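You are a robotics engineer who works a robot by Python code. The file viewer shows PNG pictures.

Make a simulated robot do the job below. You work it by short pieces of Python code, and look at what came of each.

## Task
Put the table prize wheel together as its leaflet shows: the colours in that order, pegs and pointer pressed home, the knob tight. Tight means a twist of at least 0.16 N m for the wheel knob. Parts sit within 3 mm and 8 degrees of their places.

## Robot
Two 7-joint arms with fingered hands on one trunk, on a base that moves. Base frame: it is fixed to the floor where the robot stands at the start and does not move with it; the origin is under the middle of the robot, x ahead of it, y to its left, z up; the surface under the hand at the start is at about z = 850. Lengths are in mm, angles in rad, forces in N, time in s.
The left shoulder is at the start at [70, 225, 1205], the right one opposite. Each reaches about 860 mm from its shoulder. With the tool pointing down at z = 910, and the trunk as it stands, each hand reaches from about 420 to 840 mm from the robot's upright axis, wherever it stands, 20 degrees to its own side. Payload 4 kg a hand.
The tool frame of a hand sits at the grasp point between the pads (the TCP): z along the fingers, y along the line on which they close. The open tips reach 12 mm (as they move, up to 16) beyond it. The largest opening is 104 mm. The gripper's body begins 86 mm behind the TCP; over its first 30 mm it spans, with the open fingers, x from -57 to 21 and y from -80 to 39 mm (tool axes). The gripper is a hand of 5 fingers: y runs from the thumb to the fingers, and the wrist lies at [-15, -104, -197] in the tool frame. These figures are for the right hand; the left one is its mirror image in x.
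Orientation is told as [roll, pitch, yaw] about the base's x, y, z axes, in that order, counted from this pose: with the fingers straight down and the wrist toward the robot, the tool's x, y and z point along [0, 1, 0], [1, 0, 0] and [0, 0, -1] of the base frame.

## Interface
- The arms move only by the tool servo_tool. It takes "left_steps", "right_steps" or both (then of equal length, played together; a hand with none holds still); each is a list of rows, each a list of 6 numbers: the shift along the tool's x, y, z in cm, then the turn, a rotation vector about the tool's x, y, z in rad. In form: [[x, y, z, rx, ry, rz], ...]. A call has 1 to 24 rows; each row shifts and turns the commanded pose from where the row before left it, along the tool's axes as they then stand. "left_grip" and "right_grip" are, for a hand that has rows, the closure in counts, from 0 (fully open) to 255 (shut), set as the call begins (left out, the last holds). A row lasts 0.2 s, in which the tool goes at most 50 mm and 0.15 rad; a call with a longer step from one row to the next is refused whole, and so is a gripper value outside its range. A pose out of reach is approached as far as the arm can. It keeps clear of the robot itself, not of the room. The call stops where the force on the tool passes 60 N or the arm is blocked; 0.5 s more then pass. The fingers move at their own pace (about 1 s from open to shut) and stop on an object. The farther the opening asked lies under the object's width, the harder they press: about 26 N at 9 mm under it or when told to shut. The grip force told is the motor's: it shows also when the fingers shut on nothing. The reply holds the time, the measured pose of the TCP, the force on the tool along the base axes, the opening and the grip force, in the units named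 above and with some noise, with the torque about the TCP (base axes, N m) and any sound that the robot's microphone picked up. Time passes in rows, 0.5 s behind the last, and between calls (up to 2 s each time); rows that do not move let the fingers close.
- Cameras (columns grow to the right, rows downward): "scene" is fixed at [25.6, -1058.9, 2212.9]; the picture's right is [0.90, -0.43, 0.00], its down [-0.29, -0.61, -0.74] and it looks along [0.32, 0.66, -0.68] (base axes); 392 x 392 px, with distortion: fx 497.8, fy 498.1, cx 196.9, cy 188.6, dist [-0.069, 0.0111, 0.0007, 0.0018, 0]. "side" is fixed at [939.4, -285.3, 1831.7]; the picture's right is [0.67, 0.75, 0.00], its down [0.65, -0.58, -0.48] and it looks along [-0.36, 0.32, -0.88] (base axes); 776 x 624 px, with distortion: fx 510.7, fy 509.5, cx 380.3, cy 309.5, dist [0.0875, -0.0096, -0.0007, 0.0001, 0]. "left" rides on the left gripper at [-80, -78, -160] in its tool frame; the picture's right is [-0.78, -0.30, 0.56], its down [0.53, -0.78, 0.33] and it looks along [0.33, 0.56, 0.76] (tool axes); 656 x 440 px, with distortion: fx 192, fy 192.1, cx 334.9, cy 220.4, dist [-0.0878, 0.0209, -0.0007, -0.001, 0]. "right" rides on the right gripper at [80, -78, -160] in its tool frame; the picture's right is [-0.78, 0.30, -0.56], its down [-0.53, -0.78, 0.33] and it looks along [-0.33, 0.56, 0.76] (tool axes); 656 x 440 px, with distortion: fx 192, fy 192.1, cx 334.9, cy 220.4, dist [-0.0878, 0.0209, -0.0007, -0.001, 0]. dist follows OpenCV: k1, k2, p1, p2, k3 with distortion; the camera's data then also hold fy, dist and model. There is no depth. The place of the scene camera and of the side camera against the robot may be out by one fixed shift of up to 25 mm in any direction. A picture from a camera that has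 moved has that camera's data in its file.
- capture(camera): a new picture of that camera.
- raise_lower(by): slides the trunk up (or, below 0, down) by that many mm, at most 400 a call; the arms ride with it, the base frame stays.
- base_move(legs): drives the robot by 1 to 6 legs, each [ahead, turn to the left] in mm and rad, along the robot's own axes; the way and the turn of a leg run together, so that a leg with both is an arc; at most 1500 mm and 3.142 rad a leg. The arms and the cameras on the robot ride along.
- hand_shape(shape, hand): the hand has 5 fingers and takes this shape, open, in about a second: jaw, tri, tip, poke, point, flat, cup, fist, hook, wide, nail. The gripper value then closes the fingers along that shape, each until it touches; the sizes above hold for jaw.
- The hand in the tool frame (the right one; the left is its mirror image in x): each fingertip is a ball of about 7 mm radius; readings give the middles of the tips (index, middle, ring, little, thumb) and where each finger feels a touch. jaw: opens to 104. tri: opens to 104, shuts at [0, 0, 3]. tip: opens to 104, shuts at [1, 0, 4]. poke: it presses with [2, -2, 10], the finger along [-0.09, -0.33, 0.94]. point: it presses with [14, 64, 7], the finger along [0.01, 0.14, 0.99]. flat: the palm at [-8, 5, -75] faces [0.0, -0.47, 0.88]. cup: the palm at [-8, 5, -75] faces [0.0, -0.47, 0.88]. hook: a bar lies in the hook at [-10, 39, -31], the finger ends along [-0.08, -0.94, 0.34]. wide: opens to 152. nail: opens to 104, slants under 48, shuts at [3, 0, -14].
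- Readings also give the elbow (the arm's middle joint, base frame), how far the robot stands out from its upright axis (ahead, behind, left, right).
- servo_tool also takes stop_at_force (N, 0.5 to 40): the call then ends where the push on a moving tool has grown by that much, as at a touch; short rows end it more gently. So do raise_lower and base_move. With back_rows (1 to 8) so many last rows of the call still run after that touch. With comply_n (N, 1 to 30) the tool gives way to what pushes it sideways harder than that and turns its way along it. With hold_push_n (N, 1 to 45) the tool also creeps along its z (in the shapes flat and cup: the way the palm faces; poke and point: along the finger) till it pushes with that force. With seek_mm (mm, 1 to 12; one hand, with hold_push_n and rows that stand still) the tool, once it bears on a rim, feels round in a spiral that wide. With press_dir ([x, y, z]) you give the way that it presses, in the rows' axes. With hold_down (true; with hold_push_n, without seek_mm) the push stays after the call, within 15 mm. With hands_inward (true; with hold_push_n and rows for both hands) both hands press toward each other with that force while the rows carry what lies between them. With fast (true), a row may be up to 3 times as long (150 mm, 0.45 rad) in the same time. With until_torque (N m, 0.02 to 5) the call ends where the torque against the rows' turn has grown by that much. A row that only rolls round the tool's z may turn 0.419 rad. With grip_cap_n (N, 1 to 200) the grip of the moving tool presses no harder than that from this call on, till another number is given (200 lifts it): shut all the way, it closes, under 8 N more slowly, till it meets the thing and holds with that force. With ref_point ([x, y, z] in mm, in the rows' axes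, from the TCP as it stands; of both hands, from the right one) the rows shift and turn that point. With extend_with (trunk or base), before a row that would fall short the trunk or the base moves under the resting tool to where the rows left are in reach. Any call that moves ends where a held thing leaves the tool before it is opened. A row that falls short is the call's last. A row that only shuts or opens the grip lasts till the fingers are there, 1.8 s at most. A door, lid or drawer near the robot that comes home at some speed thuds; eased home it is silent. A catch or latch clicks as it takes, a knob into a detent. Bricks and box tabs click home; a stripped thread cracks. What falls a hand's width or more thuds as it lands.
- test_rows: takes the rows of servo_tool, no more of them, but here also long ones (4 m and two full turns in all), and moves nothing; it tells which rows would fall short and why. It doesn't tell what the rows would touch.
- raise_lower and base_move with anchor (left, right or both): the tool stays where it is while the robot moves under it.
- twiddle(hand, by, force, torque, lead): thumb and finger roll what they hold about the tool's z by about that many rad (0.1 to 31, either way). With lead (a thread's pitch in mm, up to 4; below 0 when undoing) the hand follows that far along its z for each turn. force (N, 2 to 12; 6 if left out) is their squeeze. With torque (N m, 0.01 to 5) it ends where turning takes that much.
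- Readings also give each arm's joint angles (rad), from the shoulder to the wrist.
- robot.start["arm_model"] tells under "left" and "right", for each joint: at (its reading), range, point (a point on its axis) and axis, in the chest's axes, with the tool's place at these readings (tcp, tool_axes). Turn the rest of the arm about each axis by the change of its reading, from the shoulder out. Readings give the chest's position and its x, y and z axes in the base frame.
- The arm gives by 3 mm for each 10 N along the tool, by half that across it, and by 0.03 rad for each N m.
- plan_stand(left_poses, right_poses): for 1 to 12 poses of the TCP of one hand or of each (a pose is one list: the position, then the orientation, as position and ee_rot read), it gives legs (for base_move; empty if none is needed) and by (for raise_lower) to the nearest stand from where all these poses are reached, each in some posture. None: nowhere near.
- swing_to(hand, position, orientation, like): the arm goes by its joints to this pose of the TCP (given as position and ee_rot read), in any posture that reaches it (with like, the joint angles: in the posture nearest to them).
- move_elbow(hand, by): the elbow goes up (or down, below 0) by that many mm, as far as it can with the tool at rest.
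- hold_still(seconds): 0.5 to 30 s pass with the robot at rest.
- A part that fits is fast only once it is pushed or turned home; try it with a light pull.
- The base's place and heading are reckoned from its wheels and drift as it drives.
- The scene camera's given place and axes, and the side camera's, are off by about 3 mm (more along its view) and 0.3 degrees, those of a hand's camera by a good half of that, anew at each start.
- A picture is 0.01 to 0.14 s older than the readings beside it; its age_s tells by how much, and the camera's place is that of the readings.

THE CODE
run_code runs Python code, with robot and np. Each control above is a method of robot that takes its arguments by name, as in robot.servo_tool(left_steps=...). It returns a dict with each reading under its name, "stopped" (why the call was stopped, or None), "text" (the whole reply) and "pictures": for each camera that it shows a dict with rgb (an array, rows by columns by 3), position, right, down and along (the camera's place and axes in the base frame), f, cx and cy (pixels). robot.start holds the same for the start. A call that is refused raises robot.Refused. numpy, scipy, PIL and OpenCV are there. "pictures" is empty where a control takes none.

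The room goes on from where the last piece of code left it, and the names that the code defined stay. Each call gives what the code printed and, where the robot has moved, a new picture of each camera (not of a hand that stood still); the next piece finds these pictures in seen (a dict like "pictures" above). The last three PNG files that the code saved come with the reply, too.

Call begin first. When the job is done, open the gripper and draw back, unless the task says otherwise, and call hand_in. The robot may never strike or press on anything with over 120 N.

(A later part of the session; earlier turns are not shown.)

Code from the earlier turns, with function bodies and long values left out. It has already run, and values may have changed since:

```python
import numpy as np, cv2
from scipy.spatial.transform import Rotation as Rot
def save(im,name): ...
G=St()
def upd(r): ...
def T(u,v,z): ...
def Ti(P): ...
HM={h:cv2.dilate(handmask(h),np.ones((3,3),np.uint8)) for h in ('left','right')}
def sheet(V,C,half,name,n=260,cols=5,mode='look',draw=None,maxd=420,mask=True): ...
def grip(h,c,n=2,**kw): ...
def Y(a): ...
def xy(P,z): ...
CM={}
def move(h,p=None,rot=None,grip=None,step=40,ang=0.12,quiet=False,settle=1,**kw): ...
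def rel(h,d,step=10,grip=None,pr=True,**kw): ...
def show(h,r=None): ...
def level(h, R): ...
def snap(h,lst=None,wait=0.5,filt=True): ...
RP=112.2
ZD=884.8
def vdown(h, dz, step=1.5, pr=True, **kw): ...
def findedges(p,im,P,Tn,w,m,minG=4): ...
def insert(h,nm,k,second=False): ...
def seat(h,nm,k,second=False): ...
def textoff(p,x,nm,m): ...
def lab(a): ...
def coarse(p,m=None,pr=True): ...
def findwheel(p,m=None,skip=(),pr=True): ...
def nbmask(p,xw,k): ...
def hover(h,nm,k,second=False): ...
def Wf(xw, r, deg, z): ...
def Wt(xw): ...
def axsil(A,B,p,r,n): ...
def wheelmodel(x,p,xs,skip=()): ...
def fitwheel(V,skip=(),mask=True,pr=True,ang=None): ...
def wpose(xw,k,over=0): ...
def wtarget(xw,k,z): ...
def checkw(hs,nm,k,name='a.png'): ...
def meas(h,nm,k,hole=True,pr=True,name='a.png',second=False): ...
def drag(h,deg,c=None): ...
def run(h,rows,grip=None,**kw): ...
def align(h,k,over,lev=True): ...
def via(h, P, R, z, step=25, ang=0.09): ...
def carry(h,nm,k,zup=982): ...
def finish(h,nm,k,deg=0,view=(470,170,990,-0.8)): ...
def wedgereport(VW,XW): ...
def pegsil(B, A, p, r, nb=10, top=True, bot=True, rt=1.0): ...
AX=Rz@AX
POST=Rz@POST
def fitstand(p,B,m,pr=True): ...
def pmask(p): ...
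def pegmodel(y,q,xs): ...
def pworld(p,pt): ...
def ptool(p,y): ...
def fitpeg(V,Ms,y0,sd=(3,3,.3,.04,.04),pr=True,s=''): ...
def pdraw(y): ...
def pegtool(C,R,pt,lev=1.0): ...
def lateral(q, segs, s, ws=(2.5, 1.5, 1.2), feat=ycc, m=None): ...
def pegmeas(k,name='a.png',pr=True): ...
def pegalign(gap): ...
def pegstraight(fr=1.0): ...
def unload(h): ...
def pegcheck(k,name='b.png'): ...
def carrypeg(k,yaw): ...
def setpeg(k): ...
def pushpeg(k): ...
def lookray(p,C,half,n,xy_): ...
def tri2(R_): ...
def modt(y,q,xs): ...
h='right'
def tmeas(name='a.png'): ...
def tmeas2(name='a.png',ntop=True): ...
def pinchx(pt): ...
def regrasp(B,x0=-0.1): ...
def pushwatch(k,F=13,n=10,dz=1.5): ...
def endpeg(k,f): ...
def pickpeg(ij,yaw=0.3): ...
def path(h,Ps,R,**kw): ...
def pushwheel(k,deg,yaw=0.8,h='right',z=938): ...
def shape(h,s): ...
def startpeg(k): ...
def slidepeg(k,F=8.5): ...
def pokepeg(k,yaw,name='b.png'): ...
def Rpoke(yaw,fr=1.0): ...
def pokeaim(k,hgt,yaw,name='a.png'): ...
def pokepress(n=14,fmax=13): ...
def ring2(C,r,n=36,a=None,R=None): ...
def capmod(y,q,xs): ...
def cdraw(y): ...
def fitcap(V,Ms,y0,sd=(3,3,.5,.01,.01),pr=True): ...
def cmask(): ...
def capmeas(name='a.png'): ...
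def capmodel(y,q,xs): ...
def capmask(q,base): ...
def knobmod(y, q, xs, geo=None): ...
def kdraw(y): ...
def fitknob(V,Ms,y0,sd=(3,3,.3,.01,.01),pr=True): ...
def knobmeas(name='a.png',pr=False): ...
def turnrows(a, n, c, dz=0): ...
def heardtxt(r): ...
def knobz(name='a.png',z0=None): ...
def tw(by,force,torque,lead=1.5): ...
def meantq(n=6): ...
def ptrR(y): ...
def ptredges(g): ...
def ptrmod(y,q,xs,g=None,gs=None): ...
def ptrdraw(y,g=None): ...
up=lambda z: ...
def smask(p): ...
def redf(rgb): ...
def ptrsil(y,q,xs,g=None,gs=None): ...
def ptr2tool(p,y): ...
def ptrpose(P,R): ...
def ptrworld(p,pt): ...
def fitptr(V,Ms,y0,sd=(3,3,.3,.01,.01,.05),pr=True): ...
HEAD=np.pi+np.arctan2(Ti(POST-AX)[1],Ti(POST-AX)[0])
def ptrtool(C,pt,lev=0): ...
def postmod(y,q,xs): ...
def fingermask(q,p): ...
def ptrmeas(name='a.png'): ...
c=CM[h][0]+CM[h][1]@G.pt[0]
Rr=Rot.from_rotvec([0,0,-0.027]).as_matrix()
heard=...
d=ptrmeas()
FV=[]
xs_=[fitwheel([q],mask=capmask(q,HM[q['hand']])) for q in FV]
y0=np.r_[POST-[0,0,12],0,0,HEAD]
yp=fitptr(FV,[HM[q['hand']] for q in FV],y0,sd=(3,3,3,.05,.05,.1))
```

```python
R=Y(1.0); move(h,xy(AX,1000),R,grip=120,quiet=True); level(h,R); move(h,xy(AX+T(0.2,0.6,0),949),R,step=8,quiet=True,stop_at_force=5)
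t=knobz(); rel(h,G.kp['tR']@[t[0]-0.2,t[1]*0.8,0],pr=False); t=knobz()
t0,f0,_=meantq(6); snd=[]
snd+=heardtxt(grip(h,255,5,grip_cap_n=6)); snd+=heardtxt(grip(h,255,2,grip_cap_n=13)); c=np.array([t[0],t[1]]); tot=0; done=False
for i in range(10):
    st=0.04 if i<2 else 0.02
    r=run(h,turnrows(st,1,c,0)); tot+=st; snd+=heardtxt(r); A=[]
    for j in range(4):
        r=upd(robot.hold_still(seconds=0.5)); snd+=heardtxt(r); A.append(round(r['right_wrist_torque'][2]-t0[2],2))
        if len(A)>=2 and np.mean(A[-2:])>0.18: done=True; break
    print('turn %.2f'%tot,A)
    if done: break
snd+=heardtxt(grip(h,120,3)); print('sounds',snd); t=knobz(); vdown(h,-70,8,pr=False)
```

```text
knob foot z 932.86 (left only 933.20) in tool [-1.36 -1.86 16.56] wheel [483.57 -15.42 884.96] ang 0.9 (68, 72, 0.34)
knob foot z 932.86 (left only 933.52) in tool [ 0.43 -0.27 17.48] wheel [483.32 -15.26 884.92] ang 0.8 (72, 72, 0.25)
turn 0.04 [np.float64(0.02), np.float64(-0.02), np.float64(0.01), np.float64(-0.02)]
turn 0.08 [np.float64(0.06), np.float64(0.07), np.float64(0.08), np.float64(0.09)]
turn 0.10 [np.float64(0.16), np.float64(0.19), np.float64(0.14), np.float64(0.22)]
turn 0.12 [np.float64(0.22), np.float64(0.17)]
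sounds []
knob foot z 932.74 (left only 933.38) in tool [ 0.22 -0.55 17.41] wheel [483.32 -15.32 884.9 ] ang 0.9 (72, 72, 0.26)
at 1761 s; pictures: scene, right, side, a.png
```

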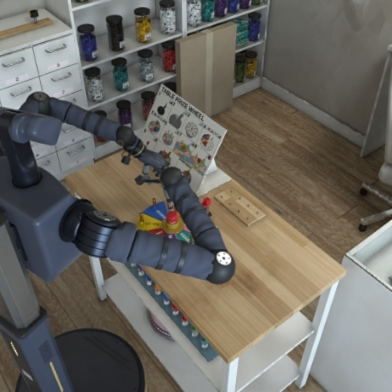

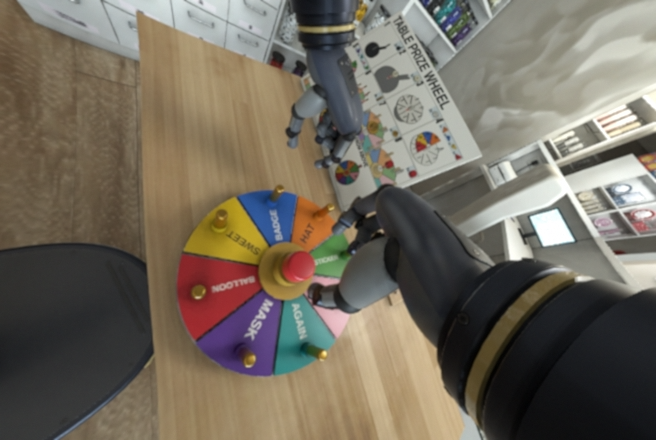

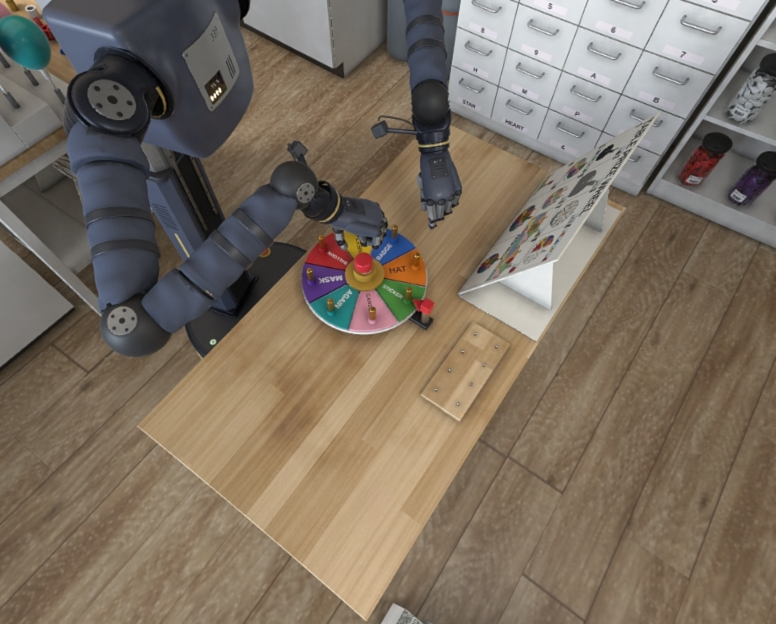

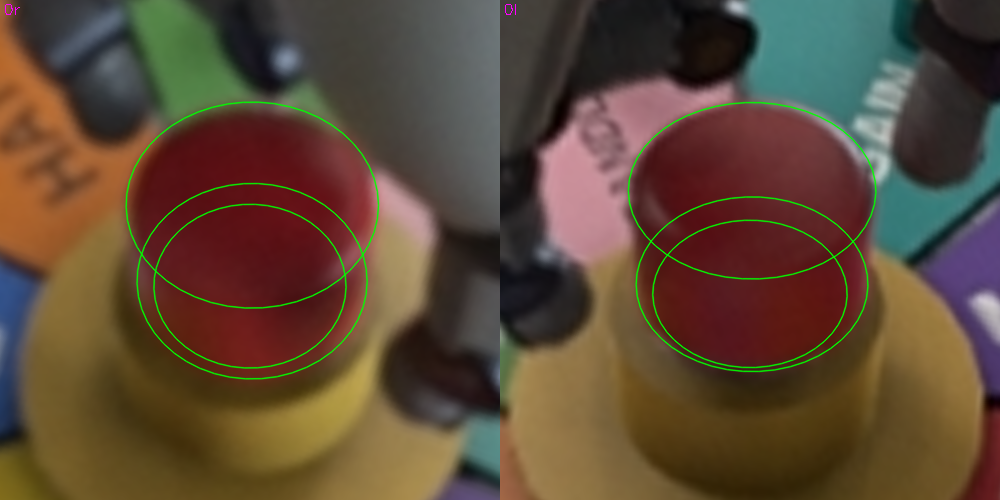

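```python
move('right',T(500,-150,1050),Y(0.7),quiet=True); move('right',T(500,-320,1070),Y(0.4),grip=0,quiet=True)
move('left',T(480,220,1030),Y(-0.6),quiet=True); pl=snap('left'); xl=fitwheel([pl],mask=capmask(pl,HM['left']))
save(np.vstack([np.hstack([sheet([pl],Wf(xl,RP,45*k,38),35,None,n=300,mask=False,maxd=800,draw=pdraw(np.r_[Wf(xl,RP,45*k,28),xl[4:]])) for k in ks]) for ks in (range(4),range(4,8))]),'a.png')
move('left',T(430,330,1070),Y(-0.3),grip=0,quiet=True); r=upd(robot.hold_still(seconds=2)); show('right'); show('left'); print(heardtxt(r))
s=robot.capture(camera='side')['pictures']['side']['rgb']; save(cv2.resize(s[170:450,260:540],(980,980),interpolation=cv2.INTER_CUBIC),'b.png')
```

```text
wheel [484.43 -13.92 885.22] ang 0.98 tilt [ 2. -0.] (270, 280, 0.18) 22
right uvz [ 500.1 -320.7 1070.8] cmd [ 500.2 -319.5 1070. ] rot [0.003, -0.005, 0.399] F [0.08, -0.07, -0.08] T [-0.01, -0.05, 0.01] w 91.5 gf 0.1 stop: None
left uvz [ 429.7  330.3 1068.6] cmd [ 430.3  329.6 1069.6] rot [0.007, -0.003, -0.314] F [-0.08, -0.13, -0.1] T [-0.03, -0.01, 0.01] w 92.6 gf 0.1 stop: None
[]
at 1773 s; pictures: scene, right, left, side, a.png, b.png
```

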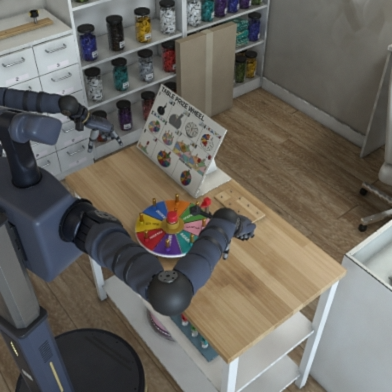

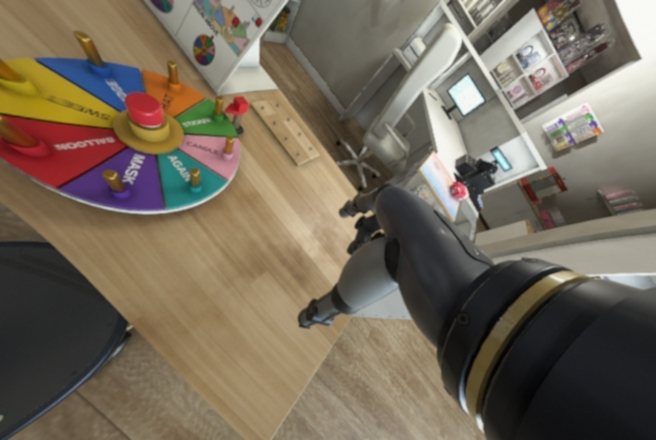

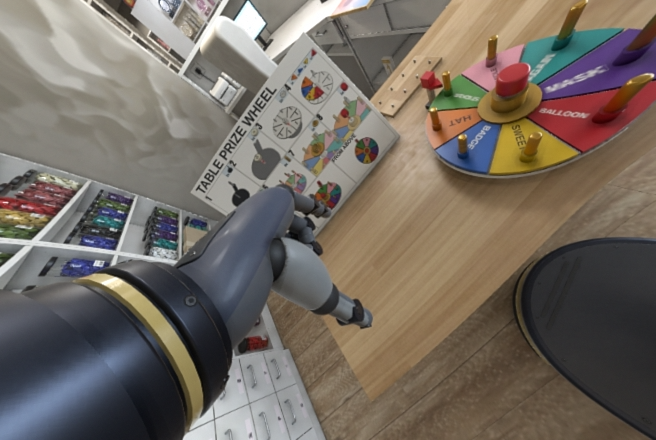

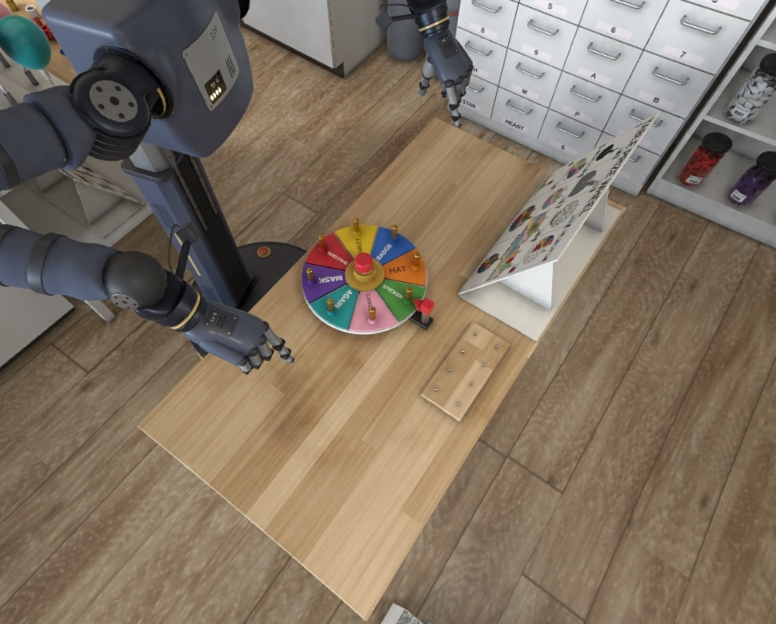

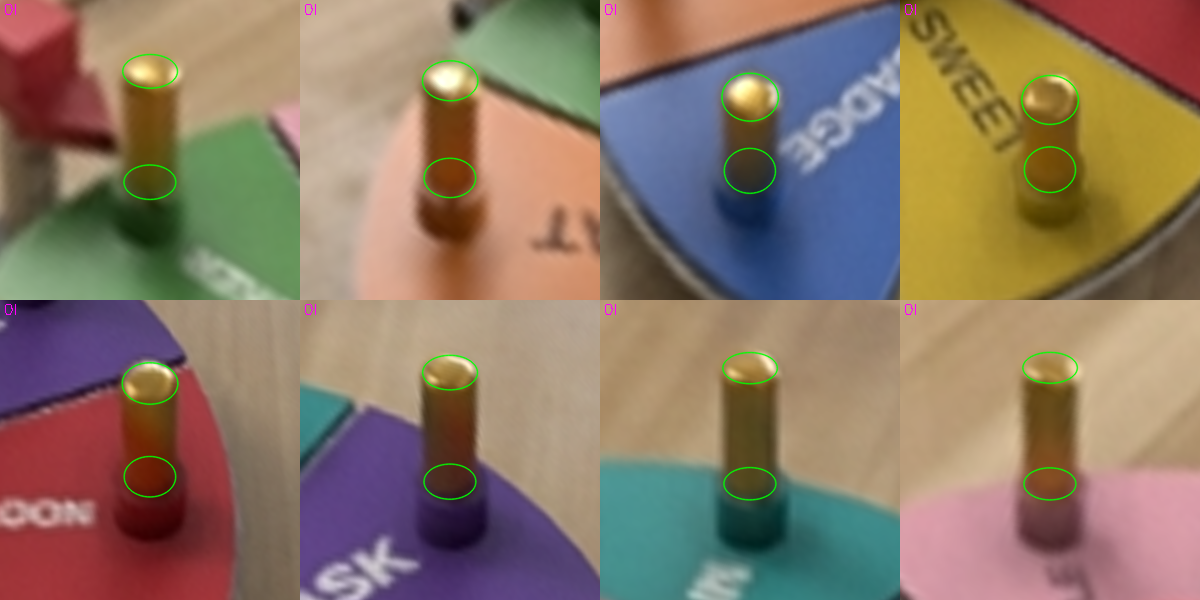

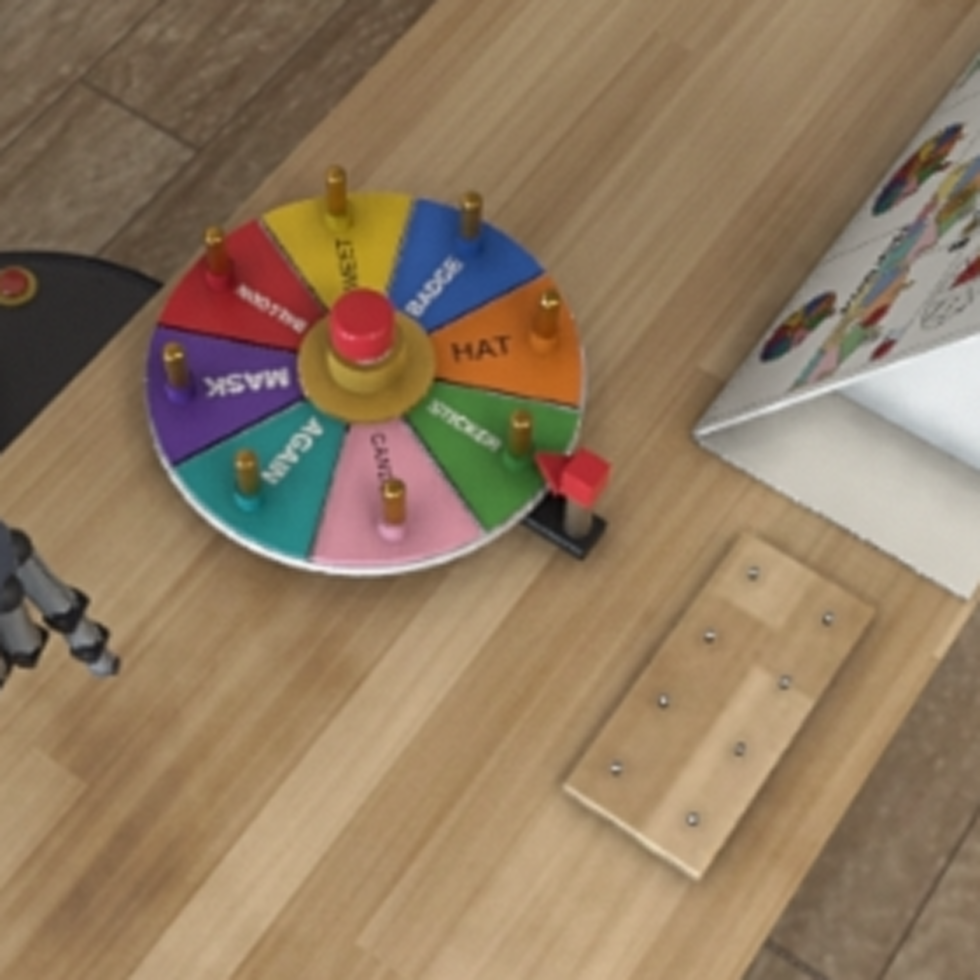

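Request:
hand_in()

```text
Handed in.
```

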